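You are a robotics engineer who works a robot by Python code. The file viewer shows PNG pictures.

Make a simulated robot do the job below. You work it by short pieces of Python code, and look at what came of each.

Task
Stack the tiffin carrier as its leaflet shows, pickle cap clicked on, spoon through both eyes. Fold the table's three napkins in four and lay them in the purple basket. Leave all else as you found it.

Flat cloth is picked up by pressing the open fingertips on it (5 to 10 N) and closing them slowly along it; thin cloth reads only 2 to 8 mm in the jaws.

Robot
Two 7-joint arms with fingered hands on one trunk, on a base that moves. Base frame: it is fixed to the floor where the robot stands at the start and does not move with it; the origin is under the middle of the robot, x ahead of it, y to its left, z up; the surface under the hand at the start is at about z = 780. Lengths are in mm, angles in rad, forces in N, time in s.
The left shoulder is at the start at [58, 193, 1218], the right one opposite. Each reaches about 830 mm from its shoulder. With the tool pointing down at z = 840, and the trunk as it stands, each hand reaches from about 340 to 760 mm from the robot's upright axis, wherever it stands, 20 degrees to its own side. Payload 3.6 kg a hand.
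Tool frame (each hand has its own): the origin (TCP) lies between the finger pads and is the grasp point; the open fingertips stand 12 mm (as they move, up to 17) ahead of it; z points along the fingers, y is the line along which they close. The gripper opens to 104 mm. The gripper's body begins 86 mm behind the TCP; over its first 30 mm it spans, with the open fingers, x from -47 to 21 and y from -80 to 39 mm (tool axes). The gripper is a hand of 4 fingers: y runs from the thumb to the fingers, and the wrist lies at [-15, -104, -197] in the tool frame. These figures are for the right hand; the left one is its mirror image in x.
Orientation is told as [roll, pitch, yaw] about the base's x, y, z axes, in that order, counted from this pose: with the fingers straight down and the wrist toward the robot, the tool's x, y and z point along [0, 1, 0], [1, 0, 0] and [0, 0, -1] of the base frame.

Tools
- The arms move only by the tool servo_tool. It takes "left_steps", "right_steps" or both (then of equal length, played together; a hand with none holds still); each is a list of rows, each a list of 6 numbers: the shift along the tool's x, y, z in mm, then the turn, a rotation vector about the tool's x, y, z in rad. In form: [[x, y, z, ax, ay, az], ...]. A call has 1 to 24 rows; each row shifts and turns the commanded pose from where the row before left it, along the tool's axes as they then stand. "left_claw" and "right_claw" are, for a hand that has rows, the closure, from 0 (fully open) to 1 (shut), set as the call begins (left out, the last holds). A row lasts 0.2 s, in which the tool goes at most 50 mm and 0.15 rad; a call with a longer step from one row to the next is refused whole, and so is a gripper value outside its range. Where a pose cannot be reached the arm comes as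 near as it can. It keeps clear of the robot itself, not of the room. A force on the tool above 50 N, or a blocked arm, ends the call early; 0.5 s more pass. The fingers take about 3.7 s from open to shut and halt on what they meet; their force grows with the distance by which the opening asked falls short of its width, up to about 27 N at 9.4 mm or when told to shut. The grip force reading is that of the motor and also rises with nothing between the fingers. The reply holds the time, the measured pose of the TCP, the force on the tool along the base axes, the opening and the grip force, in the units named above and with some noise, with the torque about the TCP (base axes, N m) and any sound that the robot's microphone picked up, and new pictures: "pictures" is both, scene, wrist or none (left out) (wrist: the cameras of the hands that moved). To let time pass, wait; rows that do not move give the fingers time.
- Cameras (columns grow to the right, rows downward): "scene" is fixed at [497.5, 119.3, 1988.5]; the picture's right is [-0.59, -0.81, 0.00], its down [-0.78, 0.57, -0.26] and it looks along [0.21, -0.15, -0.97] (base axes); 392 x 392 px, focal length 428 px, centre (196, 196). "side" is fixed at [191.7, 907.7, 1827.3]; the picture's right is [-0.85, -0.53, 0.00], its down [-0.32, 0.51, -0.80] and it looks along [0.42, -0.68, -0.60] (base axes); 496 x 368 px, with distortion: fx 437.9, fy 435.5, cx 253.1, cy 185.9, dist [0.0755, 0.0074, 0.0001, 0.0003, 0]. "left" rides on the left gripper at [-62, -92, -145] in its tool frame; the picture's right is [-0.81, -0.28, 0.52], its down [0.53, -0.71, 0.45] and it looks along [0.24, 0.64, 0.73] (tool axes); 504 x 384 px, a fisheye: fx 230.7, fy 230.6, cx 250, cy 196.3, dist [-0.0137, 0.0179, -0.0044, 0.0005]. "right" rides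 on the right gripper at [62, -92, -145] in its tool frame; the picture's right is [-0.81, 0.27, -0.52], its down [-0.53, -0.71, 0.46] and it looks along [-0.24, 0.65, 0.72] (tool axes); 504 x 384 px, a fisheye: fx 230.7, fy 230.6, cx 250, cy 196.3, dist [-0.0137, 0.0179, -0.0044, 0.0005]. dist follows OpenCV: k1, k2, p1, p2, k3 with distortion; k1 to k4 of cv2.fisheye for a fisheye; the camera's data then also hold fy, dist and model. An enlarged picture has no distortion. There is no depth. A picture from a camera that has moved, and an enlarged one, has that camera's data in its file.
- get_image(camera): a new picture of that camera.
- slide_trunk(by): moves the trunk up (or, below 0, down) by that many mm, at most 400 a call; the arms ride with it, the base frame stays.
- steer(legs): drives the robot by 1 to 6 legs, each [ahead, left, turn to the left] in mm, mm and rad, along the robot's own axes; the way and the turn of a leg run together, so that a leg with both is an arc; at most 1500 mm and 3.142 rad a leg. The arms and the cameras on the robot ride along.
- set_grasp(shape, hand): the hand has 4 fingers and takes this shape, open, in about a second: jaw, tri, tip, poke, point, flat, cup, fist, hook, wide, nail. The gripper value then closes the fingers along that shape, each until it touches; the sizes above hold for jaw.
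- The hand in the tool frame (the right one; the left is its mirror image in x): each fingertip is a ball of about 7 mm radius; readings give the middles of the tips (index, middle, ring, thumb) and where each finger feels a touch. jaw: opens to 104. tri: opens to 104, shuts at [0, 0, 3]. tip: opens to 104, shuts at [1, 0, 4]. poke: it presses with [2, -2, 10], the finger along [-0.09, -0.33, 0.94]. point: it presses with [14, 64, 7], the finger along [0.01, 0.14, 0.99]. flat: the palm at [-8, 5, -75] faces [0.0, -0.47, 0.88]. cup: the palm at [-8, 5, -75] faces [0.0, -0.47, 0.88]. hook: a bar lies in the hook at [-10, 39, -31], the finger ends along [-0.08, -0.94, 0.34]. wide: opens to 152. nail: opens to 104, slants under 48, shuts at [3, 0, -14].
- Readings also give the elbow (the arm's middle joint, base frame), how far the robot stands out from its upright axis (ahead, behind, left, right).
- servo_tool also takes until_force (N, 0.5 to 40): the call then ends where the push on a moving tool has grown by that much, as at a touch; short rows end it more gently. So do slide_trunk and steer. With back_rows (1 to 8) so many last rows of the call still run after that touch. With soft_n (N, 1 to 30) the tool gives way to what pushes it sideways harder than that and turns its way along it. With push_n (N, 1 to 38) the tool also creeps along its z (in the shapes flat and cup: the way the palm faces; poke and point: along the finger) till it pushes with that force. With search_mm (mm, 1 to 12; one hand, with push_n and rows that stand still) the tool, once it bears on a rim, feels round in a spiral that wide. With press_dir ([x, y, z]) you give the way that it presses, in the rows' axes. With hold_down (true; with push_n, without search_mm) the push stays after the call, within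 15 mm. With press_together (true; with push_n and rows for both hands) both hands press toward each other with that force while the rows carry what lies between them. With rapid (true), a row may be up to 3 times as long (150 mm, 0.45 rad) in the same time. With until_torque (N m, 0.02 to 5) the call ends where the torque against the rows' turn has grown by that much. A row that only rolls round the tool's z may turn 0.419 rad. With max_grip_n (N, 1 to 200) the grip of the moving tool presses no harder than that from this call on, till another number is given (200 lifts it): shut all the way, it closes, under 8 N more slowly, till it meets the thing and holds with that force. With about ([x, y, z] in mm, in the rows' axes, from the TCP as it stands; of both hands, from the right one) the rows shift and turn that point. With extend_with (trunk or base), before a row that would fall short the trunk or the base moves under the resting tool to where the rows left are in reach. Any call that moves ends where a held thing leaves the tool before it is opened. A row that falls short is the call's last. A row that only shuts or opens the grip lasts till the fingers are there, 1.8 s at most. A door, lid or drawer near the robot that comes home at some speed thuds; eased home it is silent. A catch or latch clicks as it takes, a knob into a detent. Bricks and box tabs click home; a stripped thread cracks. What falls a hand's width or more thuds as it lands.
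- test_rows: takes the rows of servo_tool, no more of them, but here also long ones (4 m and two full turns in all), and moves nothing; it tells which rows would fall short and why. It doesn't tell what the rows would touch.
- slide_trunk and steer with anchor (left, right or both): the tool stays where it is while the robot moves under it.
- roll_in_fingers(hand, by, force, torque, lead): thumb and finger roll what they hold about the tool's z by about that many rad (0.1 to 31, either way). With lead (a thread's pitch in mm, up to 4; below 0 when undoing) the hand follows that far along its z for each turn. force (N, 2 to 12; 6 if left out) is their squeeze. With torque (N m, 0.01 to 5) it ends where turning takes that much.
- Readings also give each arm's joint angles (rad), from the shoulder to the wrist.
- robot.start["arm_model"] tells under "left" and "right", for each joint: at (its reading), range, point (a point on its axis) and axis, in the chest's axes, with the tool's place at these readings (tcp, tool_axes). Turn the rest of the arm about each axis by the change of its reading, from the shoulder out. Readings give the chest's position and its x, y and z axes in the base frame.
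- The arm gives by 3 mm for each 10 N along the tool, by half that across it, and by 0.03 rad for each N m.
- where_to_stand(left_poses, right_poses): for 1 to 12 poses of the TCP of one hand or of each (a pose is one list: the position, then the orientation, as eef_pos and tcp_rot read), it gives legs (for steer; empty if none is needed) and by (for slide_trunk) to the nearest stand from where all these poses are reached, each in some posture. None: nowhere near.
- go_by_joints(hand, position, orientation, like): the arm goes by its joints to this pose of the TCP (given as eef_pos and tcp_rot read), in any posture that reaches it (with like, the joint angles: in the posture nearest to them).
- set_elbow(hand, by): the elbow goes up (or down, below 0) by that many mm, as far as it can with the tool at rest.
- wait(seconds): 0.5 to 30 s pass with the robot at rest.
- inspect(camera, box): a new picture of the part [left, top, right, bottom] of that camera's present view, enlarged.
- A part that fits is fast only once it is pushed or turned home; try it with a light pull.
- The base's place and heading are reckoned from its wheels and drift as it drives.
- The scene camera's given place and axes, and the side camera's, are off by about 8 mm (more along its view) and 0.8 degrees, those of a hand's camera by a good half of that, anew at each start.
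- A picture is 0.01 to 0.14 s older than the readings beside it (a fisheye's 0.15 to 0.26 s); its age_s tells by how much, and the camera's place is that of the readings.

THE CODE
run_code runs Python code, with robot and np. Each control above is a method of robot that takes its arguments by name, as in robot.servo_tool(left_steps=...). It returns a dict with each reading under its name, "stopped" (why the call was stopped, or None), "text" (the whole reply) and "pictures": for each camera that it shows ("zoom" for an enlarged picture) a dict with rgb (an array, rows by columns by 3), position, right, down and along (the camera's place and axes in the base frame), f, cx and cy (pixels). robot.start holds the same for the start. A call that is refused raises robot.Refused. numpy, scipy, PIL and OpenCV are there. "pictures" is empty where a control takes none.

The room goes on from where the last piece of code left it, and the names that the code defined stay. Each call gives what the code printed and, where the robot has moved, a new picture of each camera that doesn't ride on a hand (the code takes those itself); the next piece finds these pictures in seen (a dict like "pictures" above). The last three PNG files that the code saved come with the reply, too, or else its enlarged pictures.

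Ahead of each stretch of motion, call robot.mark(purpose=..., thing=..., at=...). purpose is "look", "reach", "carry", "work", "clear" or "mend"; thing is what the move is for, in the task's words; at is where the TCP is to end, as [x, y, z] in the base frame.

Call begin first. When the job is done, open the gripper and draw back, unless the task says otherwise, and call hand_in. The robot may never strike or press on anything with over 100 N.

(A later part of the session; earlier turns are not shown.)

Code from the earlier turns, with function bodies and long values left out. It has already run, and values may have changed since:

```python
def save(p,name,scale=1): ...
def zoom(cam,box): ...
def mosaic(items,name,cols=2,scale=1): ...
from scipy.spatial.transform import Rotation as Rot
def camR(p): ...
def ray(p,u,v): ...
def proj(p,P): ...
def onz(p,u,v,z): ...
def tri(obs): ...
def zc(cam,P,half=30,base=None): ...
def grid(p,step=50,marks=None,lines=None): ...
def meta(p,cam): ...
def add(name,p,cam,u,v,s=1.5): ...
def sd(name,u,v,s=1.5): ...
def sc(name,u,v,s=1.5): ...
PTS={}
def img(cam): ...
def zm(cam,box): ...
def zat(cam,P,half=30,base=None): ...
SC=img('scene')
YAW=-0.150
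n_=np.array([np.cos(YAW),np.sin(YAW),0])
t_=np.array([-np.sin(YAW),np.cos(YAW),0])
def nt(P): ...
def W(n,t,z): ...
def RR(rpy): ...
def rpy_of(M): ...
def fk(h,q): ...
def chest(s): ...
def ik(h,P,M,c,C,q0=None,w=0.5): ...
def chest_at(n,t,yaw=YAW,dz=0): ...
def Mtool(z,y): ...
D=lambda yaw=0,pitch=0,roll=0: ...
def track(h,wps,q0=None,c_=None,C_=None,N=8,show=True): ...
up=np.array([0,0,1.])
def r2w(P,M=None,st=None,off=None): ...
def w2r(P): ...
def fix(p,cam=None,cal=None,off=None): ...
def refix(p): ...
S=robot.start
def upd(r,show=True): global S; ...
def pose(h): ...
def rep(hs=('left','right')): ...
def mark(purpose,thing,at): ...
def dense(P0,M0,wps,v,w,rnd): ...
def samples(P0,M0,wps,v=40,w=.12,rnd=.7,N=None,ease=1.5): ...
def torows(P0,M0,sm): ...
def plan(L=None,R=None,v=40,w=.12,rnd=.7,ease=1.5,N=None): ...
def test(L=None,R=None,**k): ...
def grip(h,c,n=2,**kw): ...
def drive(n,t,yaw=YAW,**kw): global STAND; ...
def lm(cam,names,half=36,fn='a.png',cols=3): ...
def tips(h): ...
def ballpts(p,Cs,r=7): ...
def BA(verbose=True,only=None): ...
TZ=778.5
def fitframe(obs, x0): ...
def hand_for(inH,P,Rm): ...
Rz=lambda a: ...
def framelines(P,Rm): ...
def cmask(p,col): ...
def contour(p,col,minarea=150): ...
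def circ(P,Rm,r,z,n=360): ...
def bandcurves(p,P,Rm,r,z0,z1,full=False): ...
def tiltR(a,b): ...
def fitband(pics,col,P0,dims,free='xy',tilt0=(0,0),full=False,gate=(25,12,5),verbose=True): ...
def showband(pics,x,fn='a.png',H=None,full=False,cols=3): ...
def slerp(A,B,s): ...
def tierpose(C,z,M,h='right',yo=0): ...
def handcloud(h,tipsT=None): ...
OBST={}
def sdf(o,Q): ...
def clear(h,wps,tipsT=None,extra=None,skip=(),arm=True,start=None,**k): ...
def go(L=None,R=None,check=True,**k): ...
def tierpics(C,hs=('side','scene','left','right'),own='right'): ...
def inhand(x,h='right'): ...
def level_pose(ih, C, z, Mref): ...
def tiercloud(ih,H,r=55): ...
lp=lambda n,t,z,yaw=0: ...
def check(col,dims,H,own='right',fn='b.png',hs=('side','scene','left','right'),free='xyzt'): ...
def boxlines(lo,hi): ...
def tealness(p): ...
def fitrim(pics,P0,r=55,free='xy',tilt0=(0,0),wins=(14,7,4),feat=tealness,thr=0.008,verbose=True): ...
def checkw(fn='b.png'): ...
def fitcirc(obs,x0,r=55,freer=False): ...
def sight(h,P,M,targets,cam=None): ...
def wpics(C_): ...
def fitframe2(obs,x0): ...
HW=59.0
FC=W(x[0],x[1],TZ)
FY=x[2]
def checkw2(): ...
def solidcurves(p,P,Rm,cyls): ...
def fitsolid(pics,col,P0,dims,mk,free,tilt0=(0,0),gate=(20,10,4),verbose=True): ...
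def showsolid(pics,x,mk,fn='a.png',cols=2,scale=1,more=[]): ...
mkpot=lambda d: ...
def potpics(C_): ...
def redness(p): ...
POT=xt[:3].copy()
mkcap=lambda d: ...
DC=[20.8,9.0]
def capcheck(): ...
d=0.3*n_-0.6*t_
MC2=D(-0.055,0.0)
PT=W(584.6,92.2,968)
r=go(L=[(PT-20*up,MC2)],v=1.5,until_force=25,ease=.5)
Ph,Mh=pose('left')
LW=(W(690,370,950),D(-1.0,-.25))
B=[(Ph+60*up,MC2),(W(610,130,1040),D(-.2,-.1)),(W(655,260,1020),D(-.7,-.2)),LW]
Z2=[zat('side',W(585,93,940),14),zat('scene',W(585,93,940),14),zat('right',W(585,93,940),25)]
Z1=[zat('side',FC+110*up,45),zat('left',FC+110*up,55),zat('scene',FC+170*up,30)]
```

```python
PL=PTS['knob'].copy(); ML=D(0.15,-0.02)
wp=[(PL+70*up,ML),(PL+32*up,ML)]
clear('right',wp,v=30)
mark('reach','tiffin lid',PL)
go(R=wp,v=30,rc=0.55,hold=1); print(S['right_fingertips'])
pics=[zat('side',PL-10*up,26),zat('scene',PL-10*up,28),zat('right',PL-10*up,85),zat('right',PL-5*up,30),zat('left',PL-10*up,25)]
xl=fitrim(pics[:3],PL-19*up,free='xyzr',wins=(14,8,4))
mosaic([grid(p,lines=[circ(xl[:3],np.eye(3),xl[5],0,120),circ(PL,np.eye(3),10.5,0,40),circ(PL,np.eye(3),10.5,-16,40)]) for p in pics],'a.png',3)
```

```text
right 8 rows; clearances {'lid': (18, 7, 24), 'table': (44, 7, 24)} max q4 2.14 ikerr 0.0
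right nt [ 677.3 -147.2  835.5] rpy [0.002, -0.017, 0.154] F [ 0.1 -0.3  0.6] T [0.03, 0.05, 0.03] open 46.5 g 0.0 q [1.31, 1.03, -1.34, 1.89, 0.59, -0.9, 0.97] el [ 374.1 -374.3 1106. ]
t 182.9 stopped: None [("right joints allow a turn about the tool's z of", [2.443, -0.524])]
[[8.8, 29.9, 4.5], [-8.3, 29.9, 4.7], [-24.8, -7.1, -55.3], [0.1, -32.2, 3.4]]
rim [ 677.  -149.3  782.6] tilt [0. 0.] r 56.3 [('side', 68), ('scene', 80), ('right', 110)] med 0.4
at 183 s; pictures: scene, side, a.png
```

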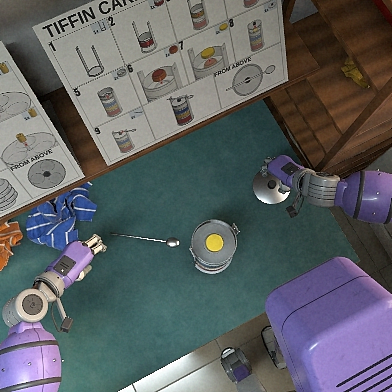

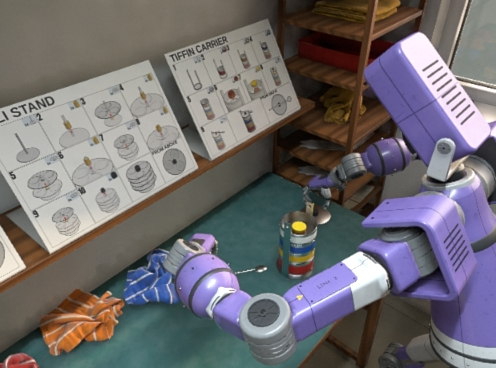

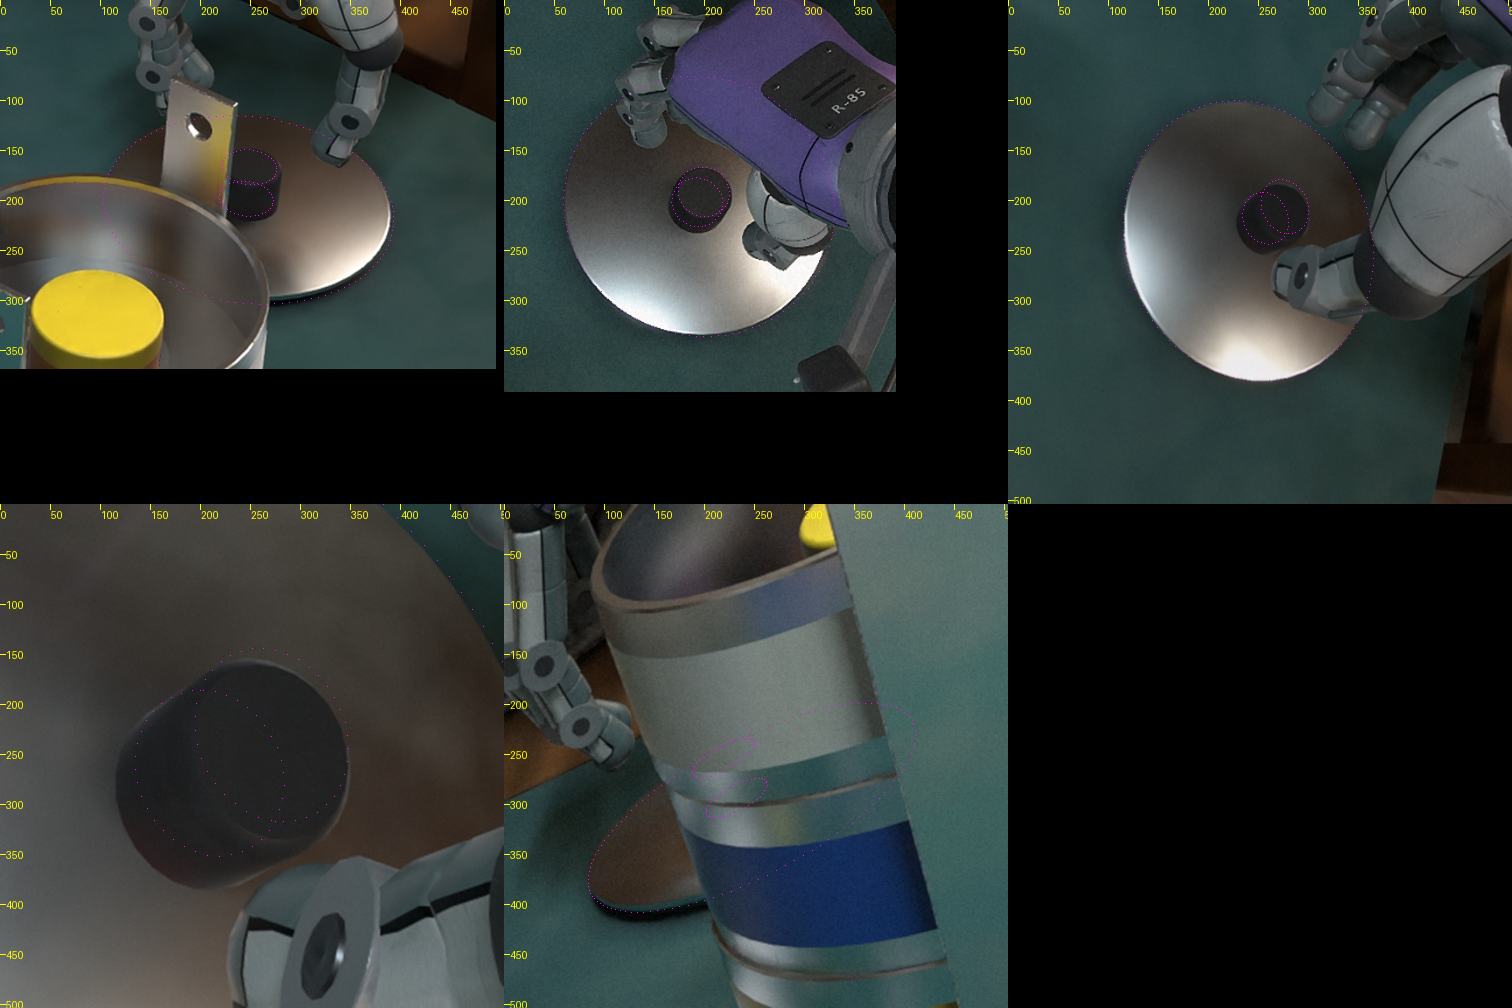

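```python
PL=W(676.3,-148.8,802)
go(R=[(PL+0.8*ML[:,1],ML)],v=12)
grip('right',1.0,1,max_grip_n=14); print(S.get('right_touch'))
mark('carry','tiffin lid',W(586,94,978))
Ph,Mh=pose('right'); del OBST['lid']
go(R=[(Ph+40*up,ML)],v=12,hold=1)
def lidcheck(C_,a=up,fn='a.png'):
    pics=[zat('side',C_,32),zat('scene',C_,34),zat('right',C_,95),zat('left',C_,42)]
    x=fitrim(pics[:3],C_,r=55.6,free='xyzt',tilt0=(-a[1],a[0]),wins=(12,7,4))
    mosaic([grid(p,lines=[circ(x[:3],tiltR(*x[3:5]),x[5],0,120)]) for p in pics],fn,2,1.2); print(inhand(x)[0]); return x
xl=lidcheck(xl[:3]+41*up)
```

```text
right nt [ 676.9 -148.8  801.9] rpy [-0.004, -0.025, 0.145] F [ 0.  -0.1  0.2] T [0.01, 0.02, 0.01] open 46.5 g 0.0 q [1.24, 0.99, -1.34, 1.83, 0.5, -0.84, 1.01] el [ 373.1 -367.4 1090. ]
t 184.3 stopped: None [("right joints allow a turn about the tool's z of", [2.618, -0.524])]
right nt [ 677.  -148.9  802. ] rpy [-0.003, -0.026, 0.145] F [ 0.2 -0.1  0.2] T [0.0, 0.02, 0.0] open 16.0 g 9.9 q [1.24, 0.99, -1.34, 1.83, 0.5, -0.84, 1.01] el [ 373.1 -367.4 1090. ]
t 186.6 stopped: None [('left_mean force', [0.16, 0.4, -0.33]), ('right_mean force', [0.15, -0.07, 0.27]), ('right_touch', [[7.3, 9.8, 3.5], [-5.4, 10.0, 2.5], None, [-1.0, -11.4, 2.8]]), ("right joints allow a turn about the tool's z of", [2.618, -0.524])]
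[[8.7, 12.9, 4.0], [-9.1, 13.5, 3.6], [-25.0, -6.6, -60.9], [-1.3, -17.3, 2.9]]
[[7.3, 9.8, 3.5], [-5.4, 10.0, 2.5], None, [-1.0, -11.4, 2.8]]
right nt [ 676.9 -149.2  842.1] rpy [0.002, -0.018, 0.154] F [ 0.2  0.  -0.6] T [-0.01, 0.04, 0.0] open 15.8 g 14.1 q [1.3, 1.04, -1.31, 1.91, 0.6, -0.91, 0.96] el [ 371.5 -376.7 1107. ]
t 188.0 stopped: None [('right_touch', [[6.2, 9.5, 3.9], [-6.0, 9.8, 2.8], None, [-0.7, -11.8, 3.4]]), ("right joints allow a turn about the tool's z of", [2.443, -3.316])]
rim [ 675.8 -149.7  825.9] tilt [0.8 0.3] r 55.6 [('side', 106), ('scene', 93), ('right', 73)] med 0.4
[-0.3 -1.5 16.2]
at 188 s; pictures: scene, side, a.png
```

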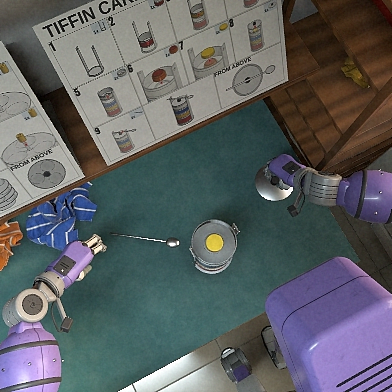

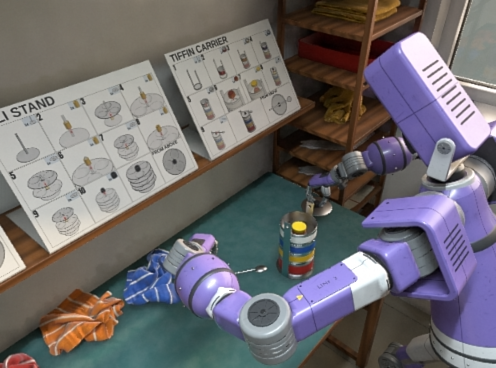

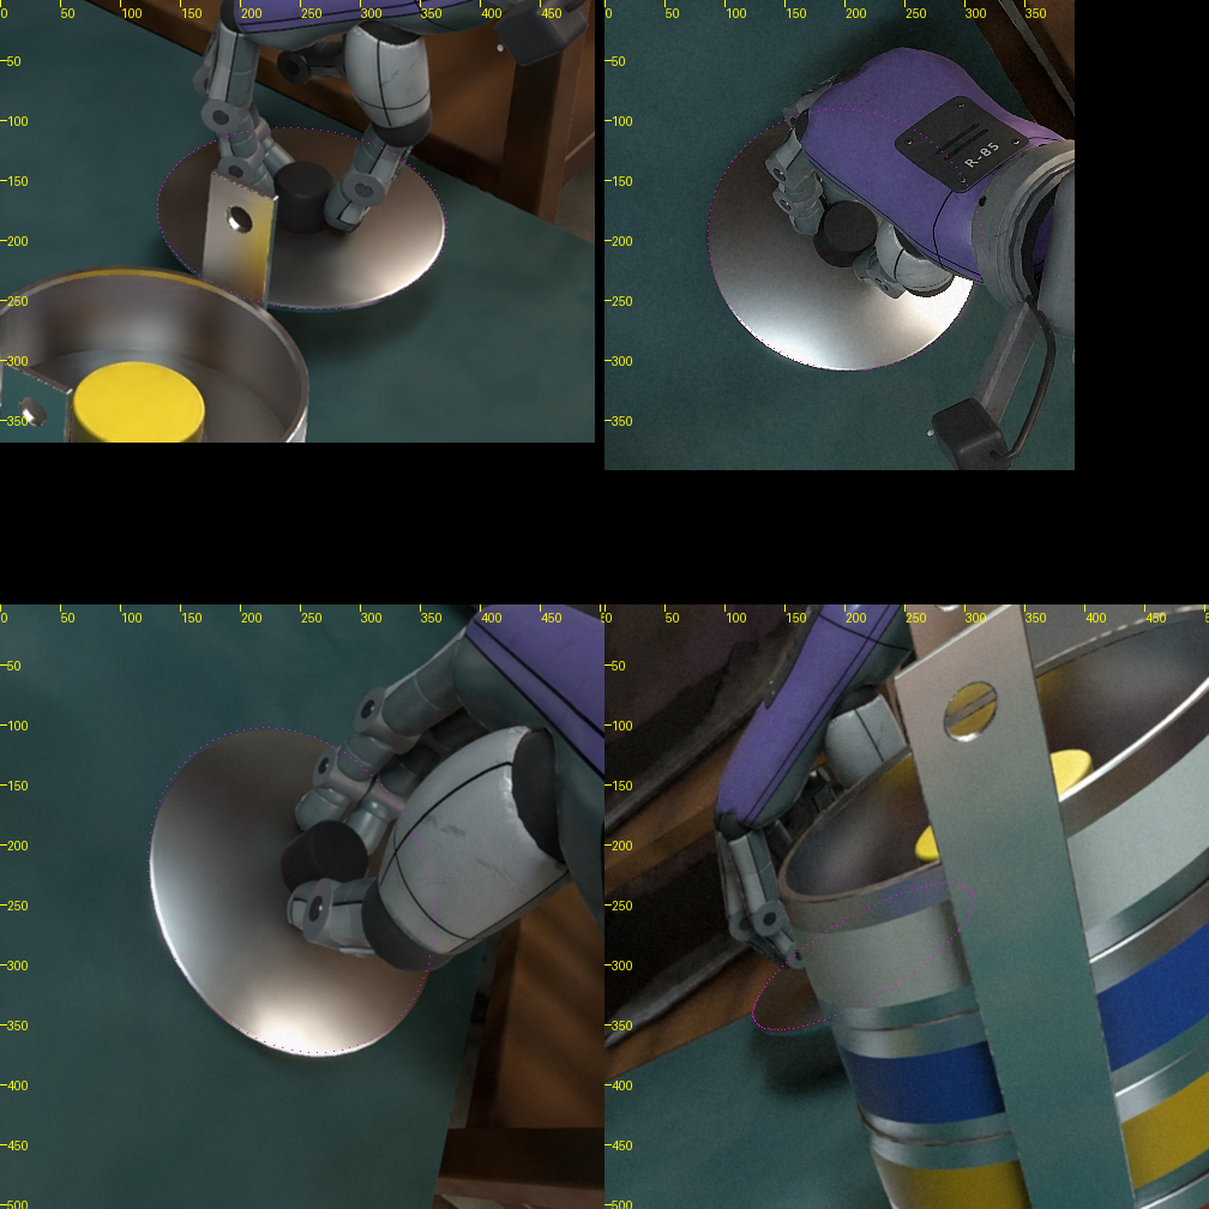

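```python
IH=inhand(xl)
FT=[zat('scene',W(586,95,985),30),zat('side',W(586,95,975),30),zat('left',W(586,95,980),36)]
xw=fitrim(FT[:2],W(586,94,959),free='xyz',wins=(10,6,4))
mosaic([grid(p,lines=framelines(FC,Rz(YAW+FY))+[circ(xw[:3],np.eye(3),55,0,120)]) for p in FT],'b.png',3)
wp=[lp(690,-90,900,.15),lp(690,30,975,.12),lp(675,100,975,.1),lp(640,98.5,972,.1)]
clear('right',wp,extra=tiercloud((IH[0]-6*IH[1],IH[1]),8,56),v=30)
go(R=wp,v=30,hold=1)
Ph,Mh=pose('right'); xl=lidcheck(Ph+Mh@IH[0],Mh@IH[1])
```

```text
rim [587.5  93.9 958.8] tilt [0. 0.] r 55.0 [('scene', 105), ('side', 92)] med 0.18
right 13 rows; clearances {'stack': (7, 12, 52), 'upL': (15, 12, 53), 'upR': (15, 12, 74)} max q4 2.03 ikerr 0.0
right nt [642.   99.9 988.2] rpy [0.005, -0.033, 0.1] F [ 0.3 -0.3 -0.4] T [0.04, 0.06, 0.02] open 15.5 g 14.1 q [1.63, 0.37, -1.32, 2.03, 0.64, -1.71, 1.36] el [ 510.8 -208.  1119. ]
t 191.0 stopped: None [('right_touch', [[6.2, 9.5, 4.2], [-6.0, 10.4, 2.9], None, [-0.6, -11.6, 3.3]]), ("right joints allow a turn about the tool's z of", [1.745, -4.014])]
rim [641.7  99.2 971.1] tilt [-1.   0.5] r 55.6 [('side', 76), ('scene', 63), ('right', 73)] med 0.31
[-0.8 -1.  17.1]
at 191 s; pictures: scene, side, b.png, a.png
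```

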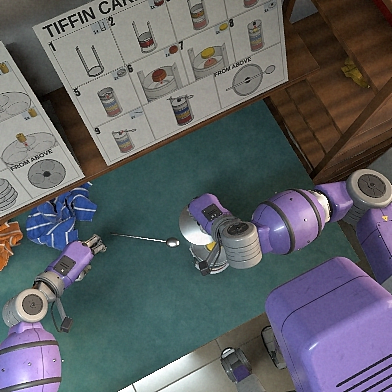

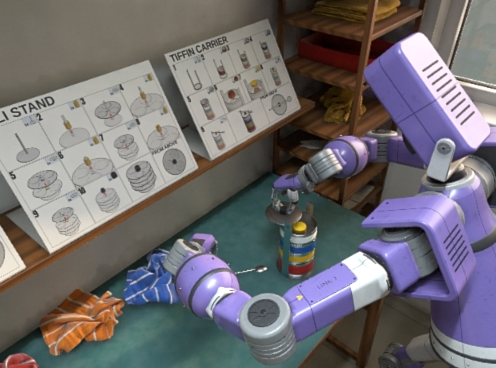

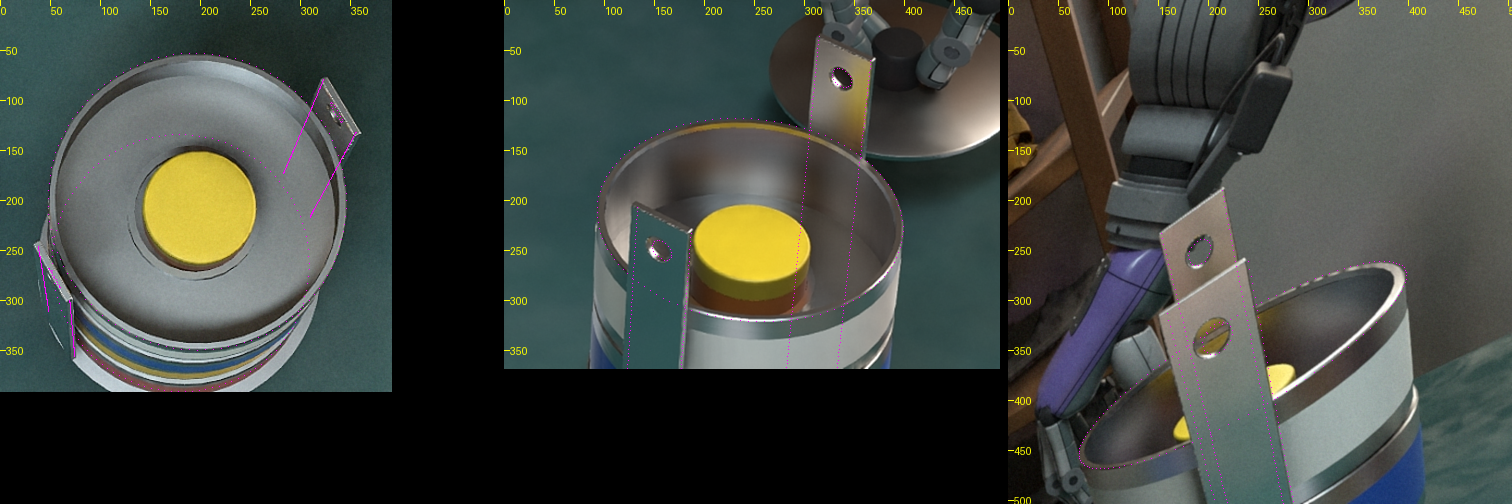

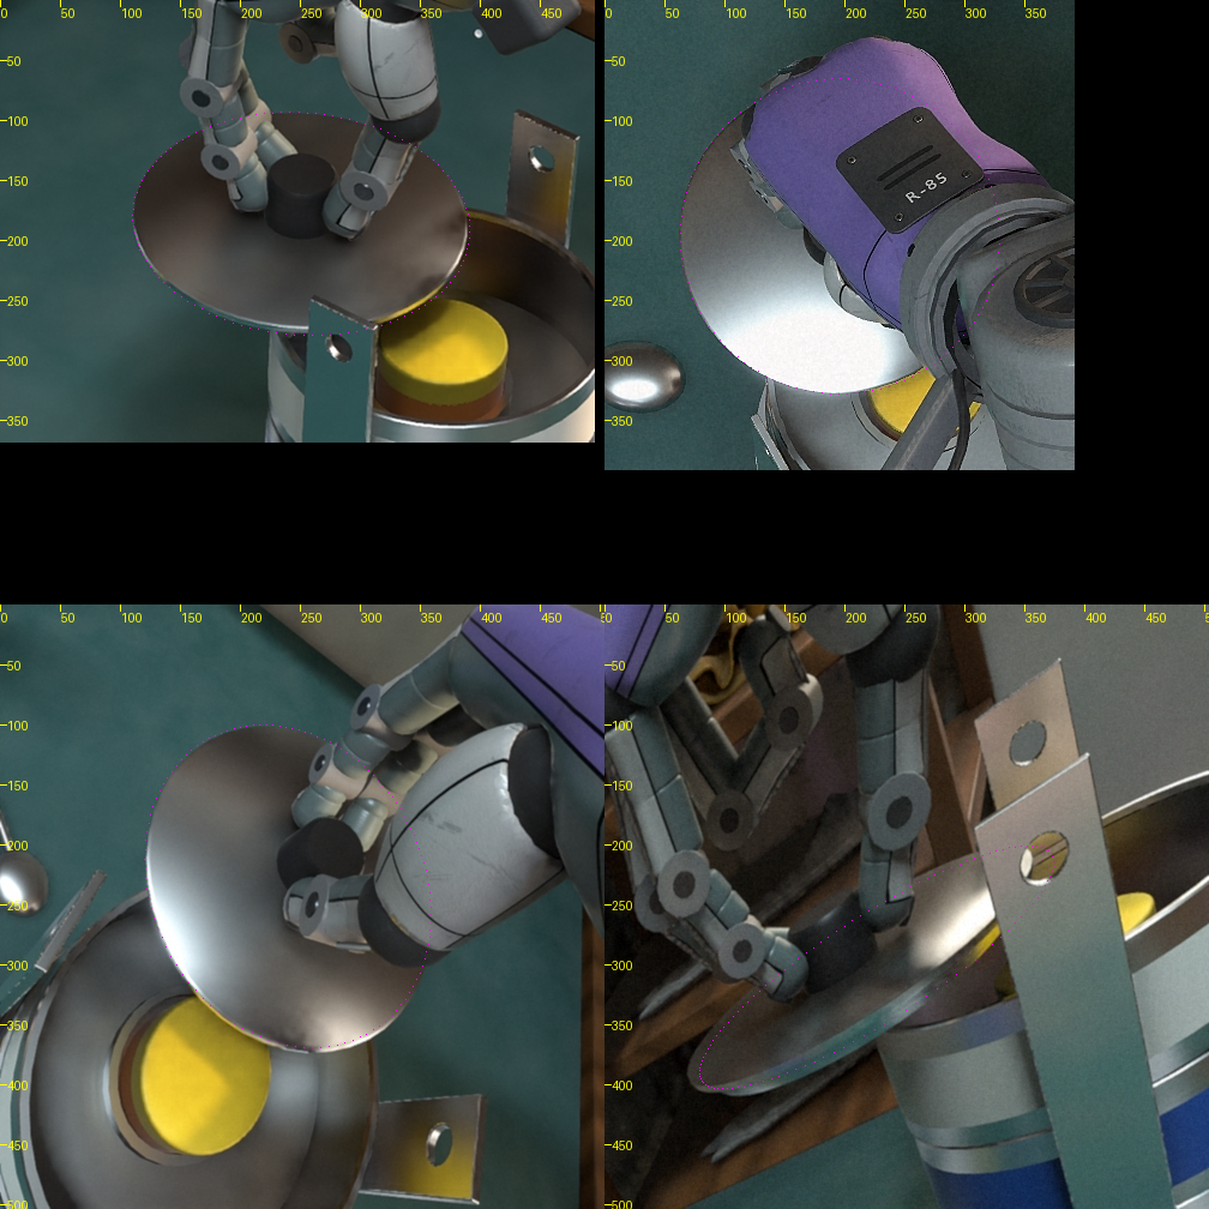

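```python
ih=inhand(xl); a=ih[1]+IH[1]; IH=((ih[0]+IH[0])/2,a/np.linalg.norm(a))
r=go(R=[lp(615,97.3,971,.1),lp(587.3,95.3,970,.1)],v=5,until_force=2.5,ease=.5)
if not r['stopped']:
    r=go(R=[lp(587.4,94.7,966,.1),lp(587.4,94.7,953,.1)],v=2.5,until_force=3,ease=.5)
Ph,Mh=pose('right'); xl=lidcheck(Ph+Mh@IH[0],Mh@IH[1])
```

```text
right nt [588.1  95.4 986.8] rpy [0.01, -0.025, 0.098] F [ 0.5 -0.1 -0.4] T [0.03, 0.08, 0.02] open 15.5 g 14.0 q [1.61, 0.38, -1.34, 2.22, 0.63, -1.83, 1.48] el [ 507.2 -211.6 1110. ]
t 193.8 stopped: None [('right_touch', [[6.3, 9.8, 3.5], [-5.8, 10.2, 2.5], None, [-0.7, -11.9, 3.5]]), ("right joints allow a turn about the tool's z of", [1.396, -4.363])]
right nt [588.5  95.1 976. ] rpy [0.01, -0.025, 0.1] F [ 0.2 -0.2  0.9] T [0.02, 0.05, 0.02] open 15.5 g 13.4 q [1.58, 0.38, -1.36, 2.21, 0.61, -1.81, 1.48] el [ 504.5 -213.  1104. ]
t 195.8 stopped: stopped in row 7 (right hand): the force on the tool changed by as much as was asked; the commanded pose now lies on the row's line, as far along as the tool got [('right_touch', [[6.2, 9.4, 4.0], [-6.0, 9.4, 3.0], None, [-0.2, -11.8, 2.9]]), ("right joints allow a turn about the tool's z of", [1.396, -4.363]), ('stopped in row 7 (right hand)', "the force on the tool changed by as much as was asked; the commanded pose now lies on the row's line, as far along as the tool got")]
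rim [587.7  94.2 959.3] tilt [-0.6  0.1] r 55.6 [('side', 91), ('scene', 64), ('right', 65)] med 0.29
[-1.  -1.3 16.7]
at 196 s; pictures: scene, side, a.png
```

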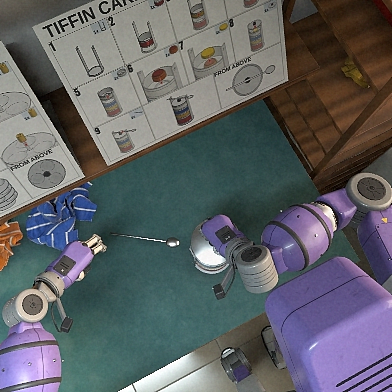

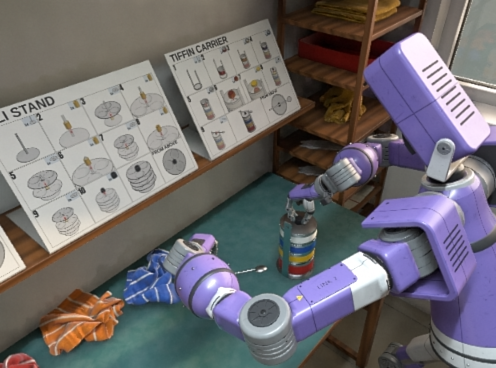

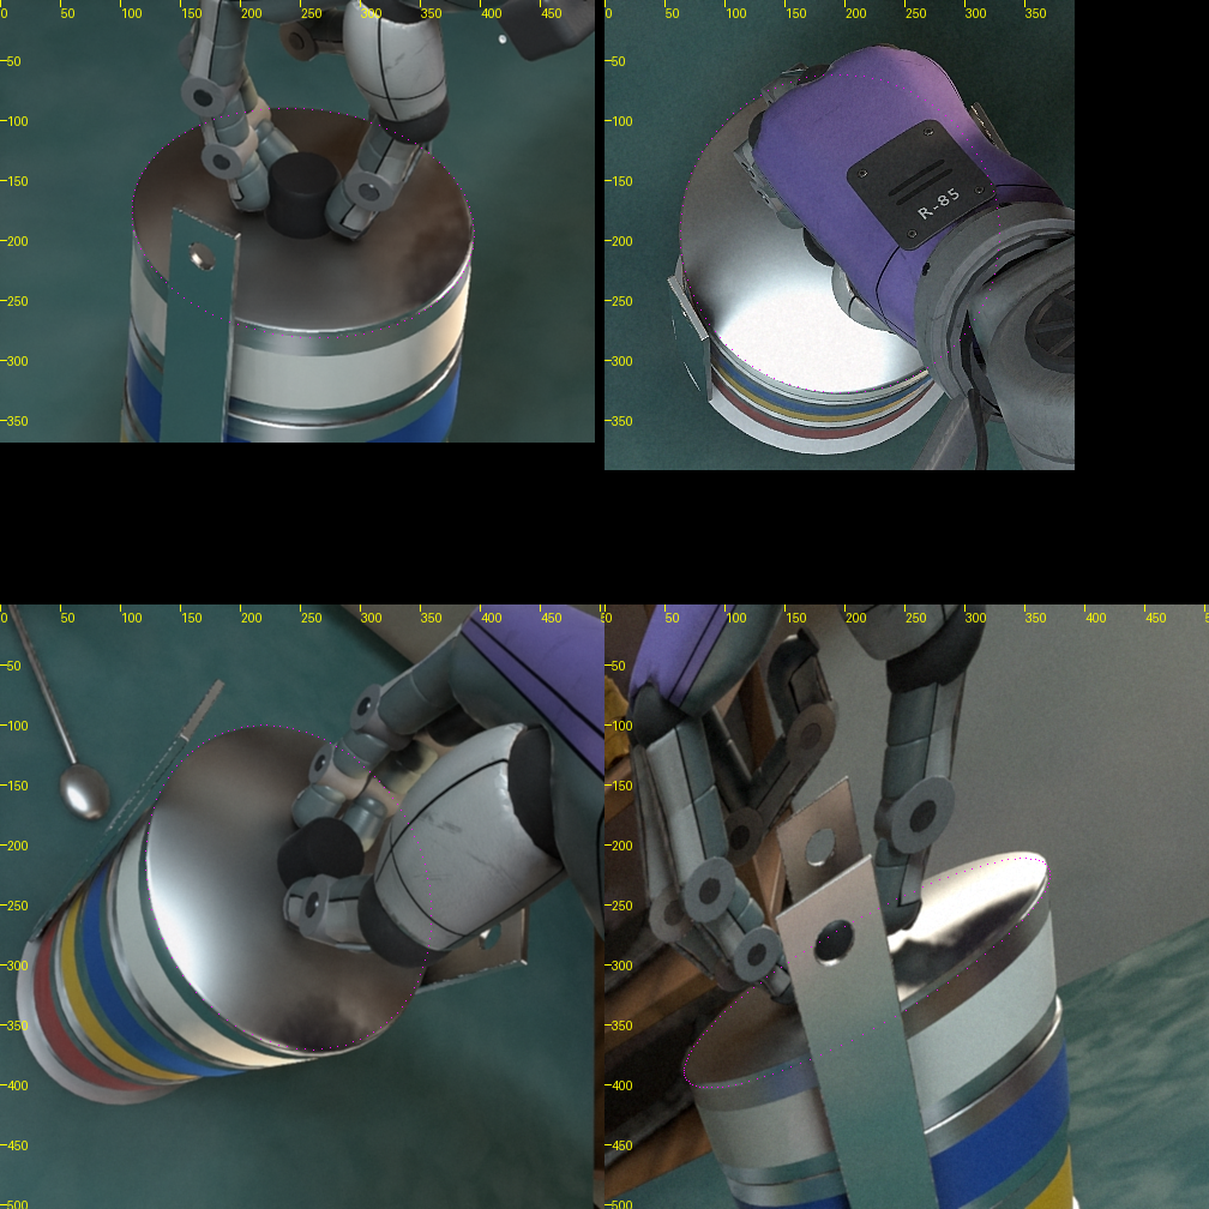

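```python
mark('clear','tiffin lid',W(520,-300,950))
grip('right',0.65,1,max_grip_n=200)
OBST['stack']=('cyl',FC.copy(),56,TZ,962); OBST['knob']=('cyl',FC.copy(),13,TZ,980)
def campose(h,P,M):
    p=img(h); Ph,Mh=pose(h); q=dict(p); q['position']=P+M@(Mh.T@(p['position']-Ph))
    for k in('right','down','along'): q[k]=M@(Mh.T@p[k])
    return q
U=Rz(YAW+FY)[:,1]; EYR=FC-HW*U+208.8*up; EYL=FC+HW*U+208.8*up; print(nt(EYR),nt(EYL))
for P,M in [(W(520,-300,950),D(1.2,-.5)),(W(540,-290,940),D(1.0,-.6)),(W(520,-300,900),D(1.2,-.45))]:
    p=campose('right',P,M); print(nt(p['position']),proj(p,[EYR,EYL,EYR-160*U]).round().tolist())
    Ph,Mh=pose('right'); A=[(Ph+55*up,Mh),(W(590,-60,1035),D(.5,-.2)),(P,M)]; clear('right',A,skip=('knob','stack')); test(R=A)
```

```text
right nt [588.5  95.2 975.9] rpy [0.01, -0.025, 0.1] F [ 0.2 -0.3  0.3] T [0.03, 0.05, 0.02] open 36.2 g 0.1 q [1.58, 0.38, -1.36, 2.21, 0.61, -1.81, 1.48] el [ 504.5 -213.  1104. ]
t 197.2 stopped: None [('left_mean force', [0.11, 0.31, -0.4]), ('right_mean force', [0.25, -0.28, 0.52]), ("right joints allow a turn about the tool's z of", [1.396, -4.363])]
[[8.7, 25.6, 4.0], [-8.8, 25.4, 2.2], [-24.9, -6.7, -56.3], [-1.4, -26.7, 2.7]]
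[589.6  37.1 987.3] [582.6 154.9 987.3]
[ 396.  -422.4 1035. ] [[240.0, 121.0], [226.0, 107.0], [272.0, 155.0]]
right 14 rows; clearances {'upR': (22, 3, 0), 'upL': (41, 0, 0)} max q4 2.49 ikerr 0.4
14 rows every row is in reach
right fingertips at the last pose, as now bent (base frame): [[473.0, -349.0, 959.0], [488.0, -358.0, 960.0], [474.0, -415.0, 997.0], [459.0, -394.0, 935.0]]
[ 390.  -391.8 1008.7] [[202.0, 110.0], [184.0, 97.0], [243.0, 142.0]]
right 14 rows; clearances {'upR': (23, 3, 0), 'upL': (41, 0, 0)} max q4 2.49 ikerr 0.3
14 rows every row is in reach
right fingertips at the last pose, as now bent (base frame): [[499.0, -344.0, 952.0], [511.0, -356.0, 953.0], [484.0, -412.0, 983.0], [477.0, -383.0, 923.0]]
[ 397.7 -418.2  992.8] [[259.0, 96.0], [242.0, 84.0], [296.0, 125.0]]
right 14 rows; clearances {'upR': (23, 3, 0), 'upL': (41, 0, 0)} max q4 2.49 ikerr 0.3
14 rows every row is in reach
right fingertips at the last pose, as now bent (base frame): [[474.0, -349.0, 908.0], [488.0, -358.0, 909.0], [476.0, -413.0, 949.0], [459.0, -395.0, 887.0]]
at 197 s; pictures: scene, side
```

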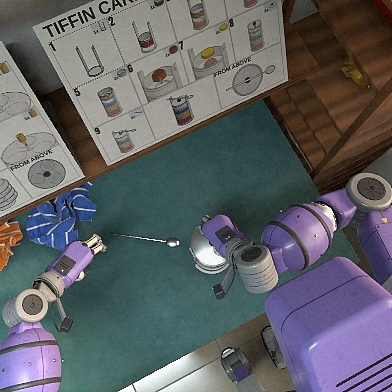

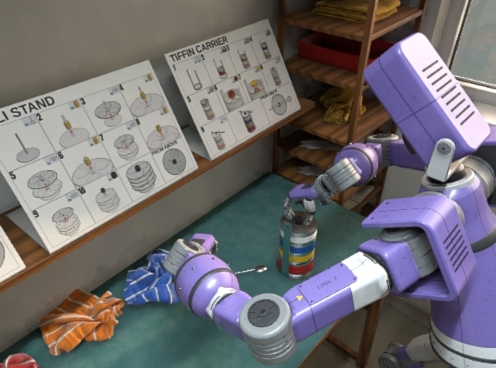

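```python
print([nt(onz(SC,u,v,0)) for u,v in [(345,185),(392,237)]])
upd(robot.set_grasp(shape='nail',hand='left'),False); print(S['left_fingertips'])
SN,STP=PTS['spneck'].copy(),PTS['sptip'].copy(); su=STP-SN; su[2]=0; print(np.linalg.norm(su)); su/=np.linalg.norm(su)
MS=Mtool(-up,np.cross(su,up)); print(rpy_of(Rz(-YAW)@MS))
PS=SN+13*su; PS[2]=TZ
Ph,Mh=pose('right'); A=[(Ph+55*up,Mh),(W(590,-60,1035),D(.5,-.2)),(W(530,-265,900),D(1.2,-.45))]
B=[(W(700,280,880),slerp(pose('left')[1],MS,.7)),(PS+70*up+3*MS[:,0],MS),(PS+35*up+3*MS[:,0],MS)]
clear('left',B,tipsT=[[-3,20,0],[11,-7,-55],[25,-7,-55],[-3,-20,0]])
mark('reach','spoon',PS)
go(L=B,R=A,lc=0.85,hold=2); print(S['left_fingertips'])
Z3=[zat('left',PS,36),zat('left',STP,36),zat('scene',PS+50*su,36),zat('side',PS+50*su,36),zat('right',EYR,30),zat('right',PS,30)]
mosaic([grid(p,marks=[SN,STP,EYR,EYL],lines=ballpts(p,tips('left')[[0,3]])) for p in Z3],'a.png',3)
```

```text
[array([ 658.3, -696.4,    0. ]), array([ 343.4, -755.8,    0. ])]
[[-0.8, 58.3, 2.0], [8.4, -4.0, -44.2], [24.9, -7.3, -55.1], [0.6, -59.5, 1.5]]
163.5517197993358
[ 0.   0.  -0.6]
left 8 rows; clearances {'table': (26, 7, 0), 'upL': (36, 7, 44), 'stack': (43, 7, 44)} max q4 1.8 ikerr 0.0
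left nt [678.7 210.9 813.8] rpy [-0.002, 0.0, -0.608] F [0.1 0.  0. ] T [-0.02, 0.03, -0.01] open 16.0 g 0.0 q [1.41, 0.88, -1.45, 1.76, 0.87, -0.71, 0.45] el [ 416.1  485.6 1095. ]
right nt [ 529.9 -265.   901.6] rpy [-0.002, -0.45, 1.203] F [0.2 0.1 0.3] T [-0.05, 0.04, 0.01] open 36.5 g 0.0 q [1.93, 1.6, -2.11, 1.69, 2.88, -0.93, -1.99] el [ 239.6 -434.1 1197. ]
t 202.1 stopped: None [('left_mean force', [0.07, -0.22, 0.4]), ('right_mean force', [0.12, -0.15, 0.32]), ("left joints allow a turn about the tool's z of", [2.793, -2.967]), ("right joints allow a turn about the tool's z of", [1.047, 0.0])]
[[-3.5, 14.3, -13.1], [9.6, -3.9, -46.6], [25.5, -6.9, -55.0], [-2.2, -16.2, -15.1]]
at 202 s; pictures: scene, side, a.png
```

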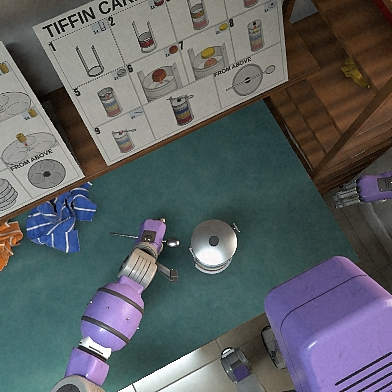

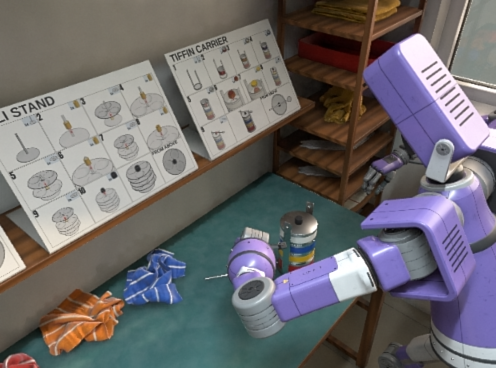

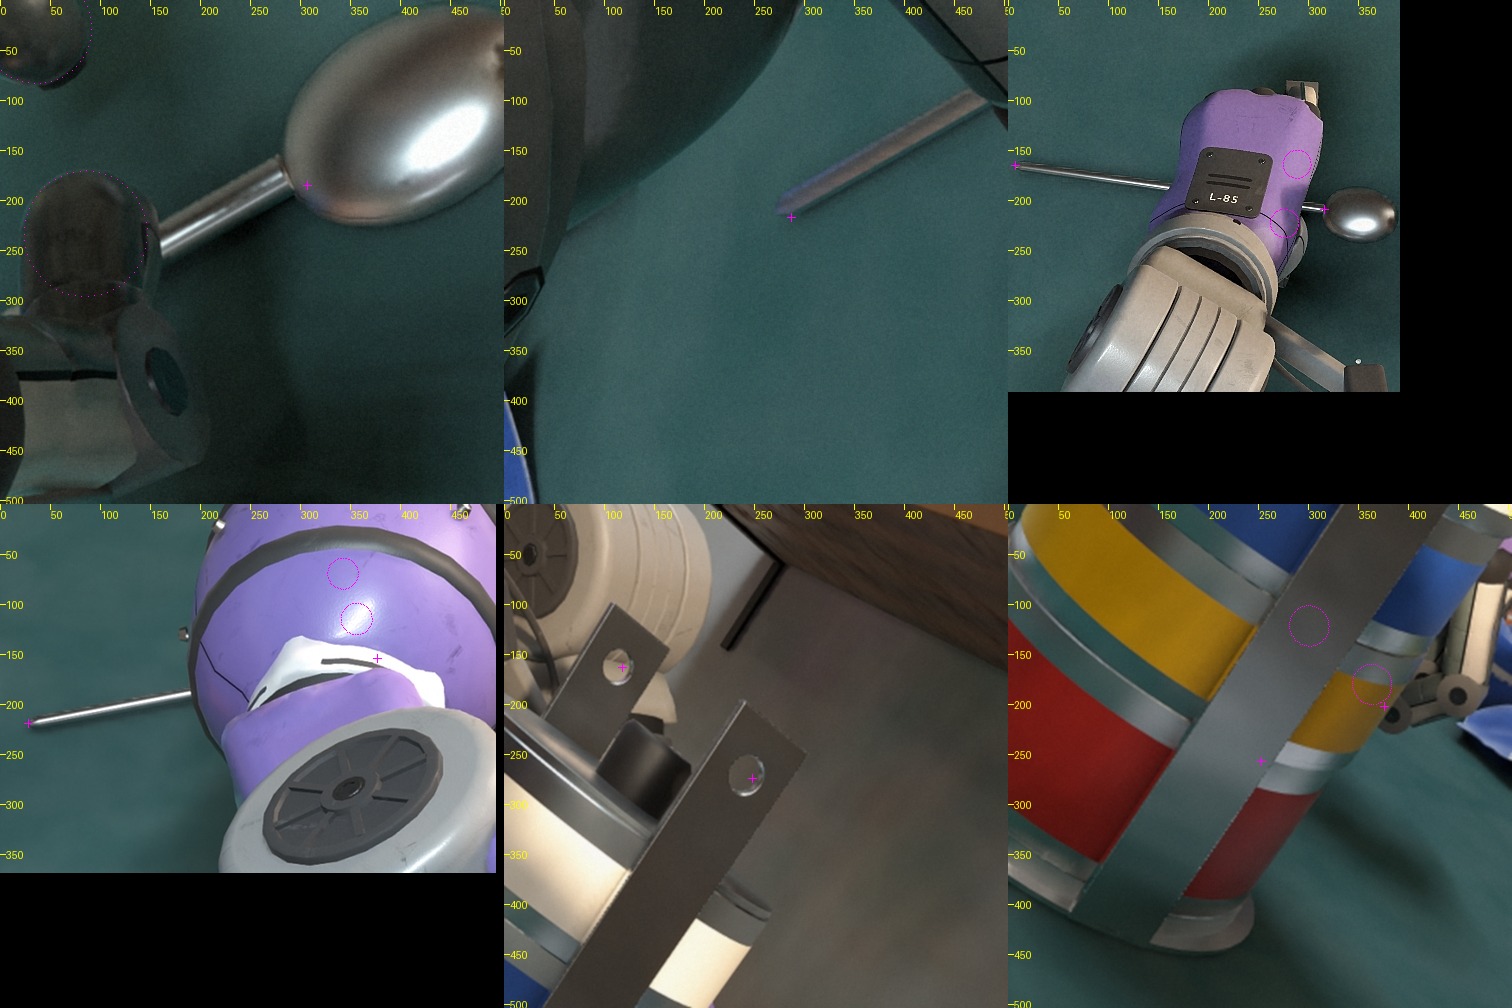

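```python
Ph,Mh=pose('left'); P1=PS+3*MS[:,0]+1.8*MS[:,1]
go(L=[(P1+8*up,MS)],v=12,show=False)
r=go(L=[(P1-10*up,MS)],v=3,until_force=2.5,ease=.5)
grip('left',1.0,5,max_grip_n=5,push_n=3); print(S.get('left_touch'))
mark('carry','spoon',EYR-160*U)
Ph,Mh=pose('left')
go(L=[(Ph+32*up,MS)],v=8,hold=2,ease=.8); print(S['left_fingertips'],S.get('left_touch'))
Ph,Mh=pose('left'); C_=Ph+10*up
Z3=[zat('left',C_-10*su,45),zat('left',C_+150*su,36),zat('scene',C_+50*su,38),zat('side',C_+110*su,36)]
mosaic([grid(p,marks=[C_-16*su,C_+148*su]) for p in Z3],'a.png',2,1.3)
```

```text
left nt [679.8 209.1 773.8] rpy [0.005, 0.0, -0.608] F [-0.4 -0.8  1.5] T [-0.01, -0.02, 0.0] open 15.0 g 0.1 q [1.34, 0.83, -1.46, 1.66, 0.81, -0.64, 0.45] el [ 416.1  472.5 1075. ]
t 205.1 stopped: stopped in row 7 (left hand): the force on the tool changed by as much as was asked; the commanded pose now lies on the row's line, as far along as the tool got [('left_touch', [[-6.0, 12.2, -7.1], None, None, None]), ("left joints allow a turn about the tool's z of", [0.175, -3.142]), ('stopped in row 7 (left hand)', "the force on the tool changed by as much as was asked; the commanded pose now lies on the row's line, as far along as the tool got")]
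left nt [680.2 209.5 774. ] rpy [0.005, -0.002, -0.608] F [ 0.9 -0.3  2.9] T [-0.05, 0.02, 0.0] open 1.0 g 4.9 q [1.34, 0.83, -1.46, 1.66, 0.8, -0.64, 0.45] el [ 415.9  473.5 1075. ]
t 207.9 stopped: None [('left_mean force', [1.33, -0.58, 3.15]), ('left_touch', [[-4.1, 5.1, -8.3], None, None, [-1.2, -4.4, -10.3]]), ('right_mean force', [0.27, 0.14, 0.34]), ("left joints allow a turn about the tool's z of", [0.175, -3.142])]
[[-3.5, 5.6, -12.8], [9.5, -2.7, -56.9], [25.6, -4.7, -63.6], [-2.8, -9.9, -14.7]]
[[-4.1, 5.1, -8.3], None, None, [-1.2, -4.4, -10.3]]
left nt [679.9 209.6 804.9] rpy [-0.002, -0.002, -0.617] F [ 0.1 -0.1 -0.4] T [-0.01, 0.02, -0.01] open 0.5 g 4.8 q [1.38, 0.87, -1.44, 1.73, 0.87, -0.7, 0.43] el [ 415.6  482.5 1089. ]
t 209.4 stopped: None [('left_mean force', [0.05, 0.08, -0.2]), ('left_touch', [[-1.0, 0.9, -8.5], None, None, [-1.4, -4.5, -10.3]]), ('right_mean force', [0.3, 0.15, 0.34]), ("left joints allow a turn about the tool's z of", [2.793, -2.967])]
[[-3.5, 5.6, -12.8], [9.5, -2.7, -56.9], [25.6, -4.7, -63.6], [-2.8, -9.9, -14.7]] [[-1.0, 0.9, -8.5], None, None, [-1.4, -4.5, -10.3]]
at 209 s; pictures: scene, side, a.png
```

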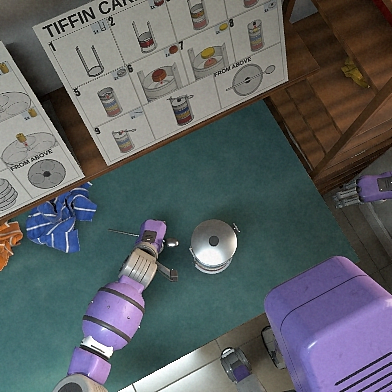

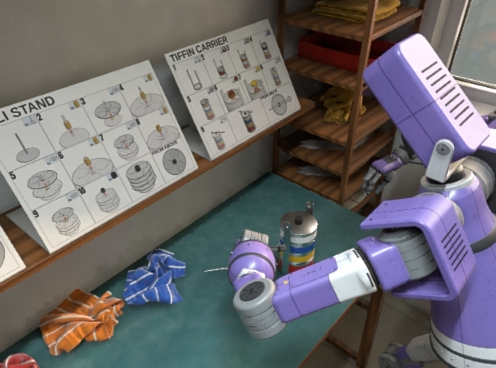

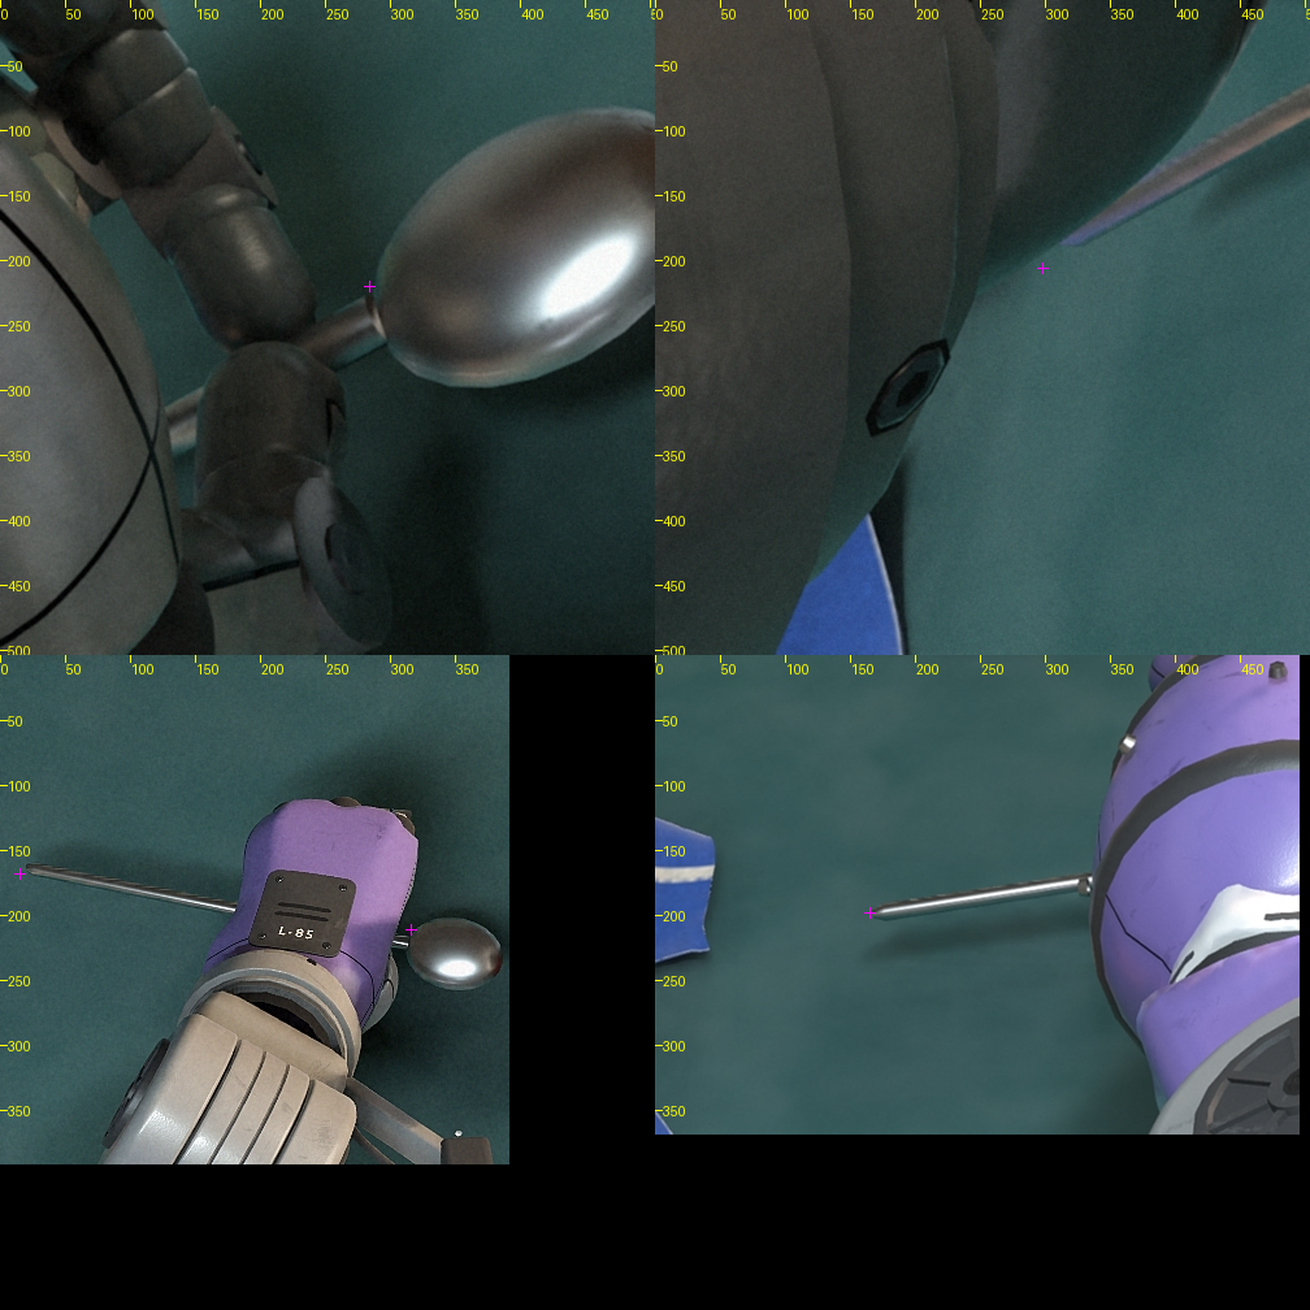

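```python
k=1/1.3
tip,e=tri([(Z3[2],26*k,(868-655.2)*k),(Z3[3],(870-655.2)*k,(913-655.2)*k)]); print(nt(tip),e)
nk,e=tri([(Z3[2],408*k,(943-655.2)*k),(Z3[0],376*k,317*k)]); print(nt(nk),e)
Ph,Mh=pose('left'); print(Mh.T@(tip-Ph),Mh.T@(nk-Ph))
GP=np.array([-1.5,-1.9,-9.4]); TIPH=Mh.T@(tip-Ph); ax=(TIPH-GP)/np.linalg.norm(TIPH-GP); print(ax.round(3).tolist())
def spose(tipP,axis=None,roll=0.0):
    axis=U if axis is None else axis
    Mref=D(FY,roll); a=Mref@ax; v=np.cross(a,axis); s=np.linalg.norm(v); M=Rot.from_rotvec(v/s*np.arcsin(s)).as_matrix()@Mref
    return tipP-M@TIPH,M
fN=np.cross(U,up)
P0_,M0_=spose(EYR-14*U,roll=-0.12); print(nt(P0_),rpy_of(Rz(-YAW)@M0_))
wp=[(W(705,190,900),D(-.5,-.05)),(W(700,80,1005),D(-.2,-.12)),(W(680,-110,1000),M0_),(P0_+45*fN+8*up,M0_),(P0_,M0_)]
sp=np.array([list(GP+ax*s)+[3] for s in np.linspace(-10,150,17)]+[list(GP-ax*35)+[22]])
clear('left',wp,extra=sp,v=25); test(L=wp,v=25); test(L=wp+[(P0_+150*U,M0_)])
```

```text
[767.8 327.9 810.6] [0.3, 0.3]
[666.2 199.8 817.2] [0.3, 0.3]
[147.3   3.2  -6. ] [-16.   -5.5 -12.3]
[0.999, 0.034, 0.023]
[ 602.1 -123.6  978.2] [ 0.  -0.1  0.1]
left 23 rows; clearances {'upR': (7, 21, 62), 'upL': (19, 2, 44), 'table': (22, 0, 63), 'stack': (22, 7, 63)} max q4 1.98 ikerr 0.0
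23 rows every row is in reach
left fingertips at the last pose, as now bent (base frame): [[583.0, -218.0, 991.0], [570.0, -205.0, 1034.0], [568.0, -189.0, 1041.0], [567.0, -216.0, 991.0]]
19 rows every row is in reach
left fingertips at the last pose, as now bent (base frame): [[597.0, -68.0, 991.0], [584.0, -55.0, 1034.0], [582.0, -40.0, 1041.0], [581.0, -66.0, 991.0]]
at 209 s; pictures: scene, side
```

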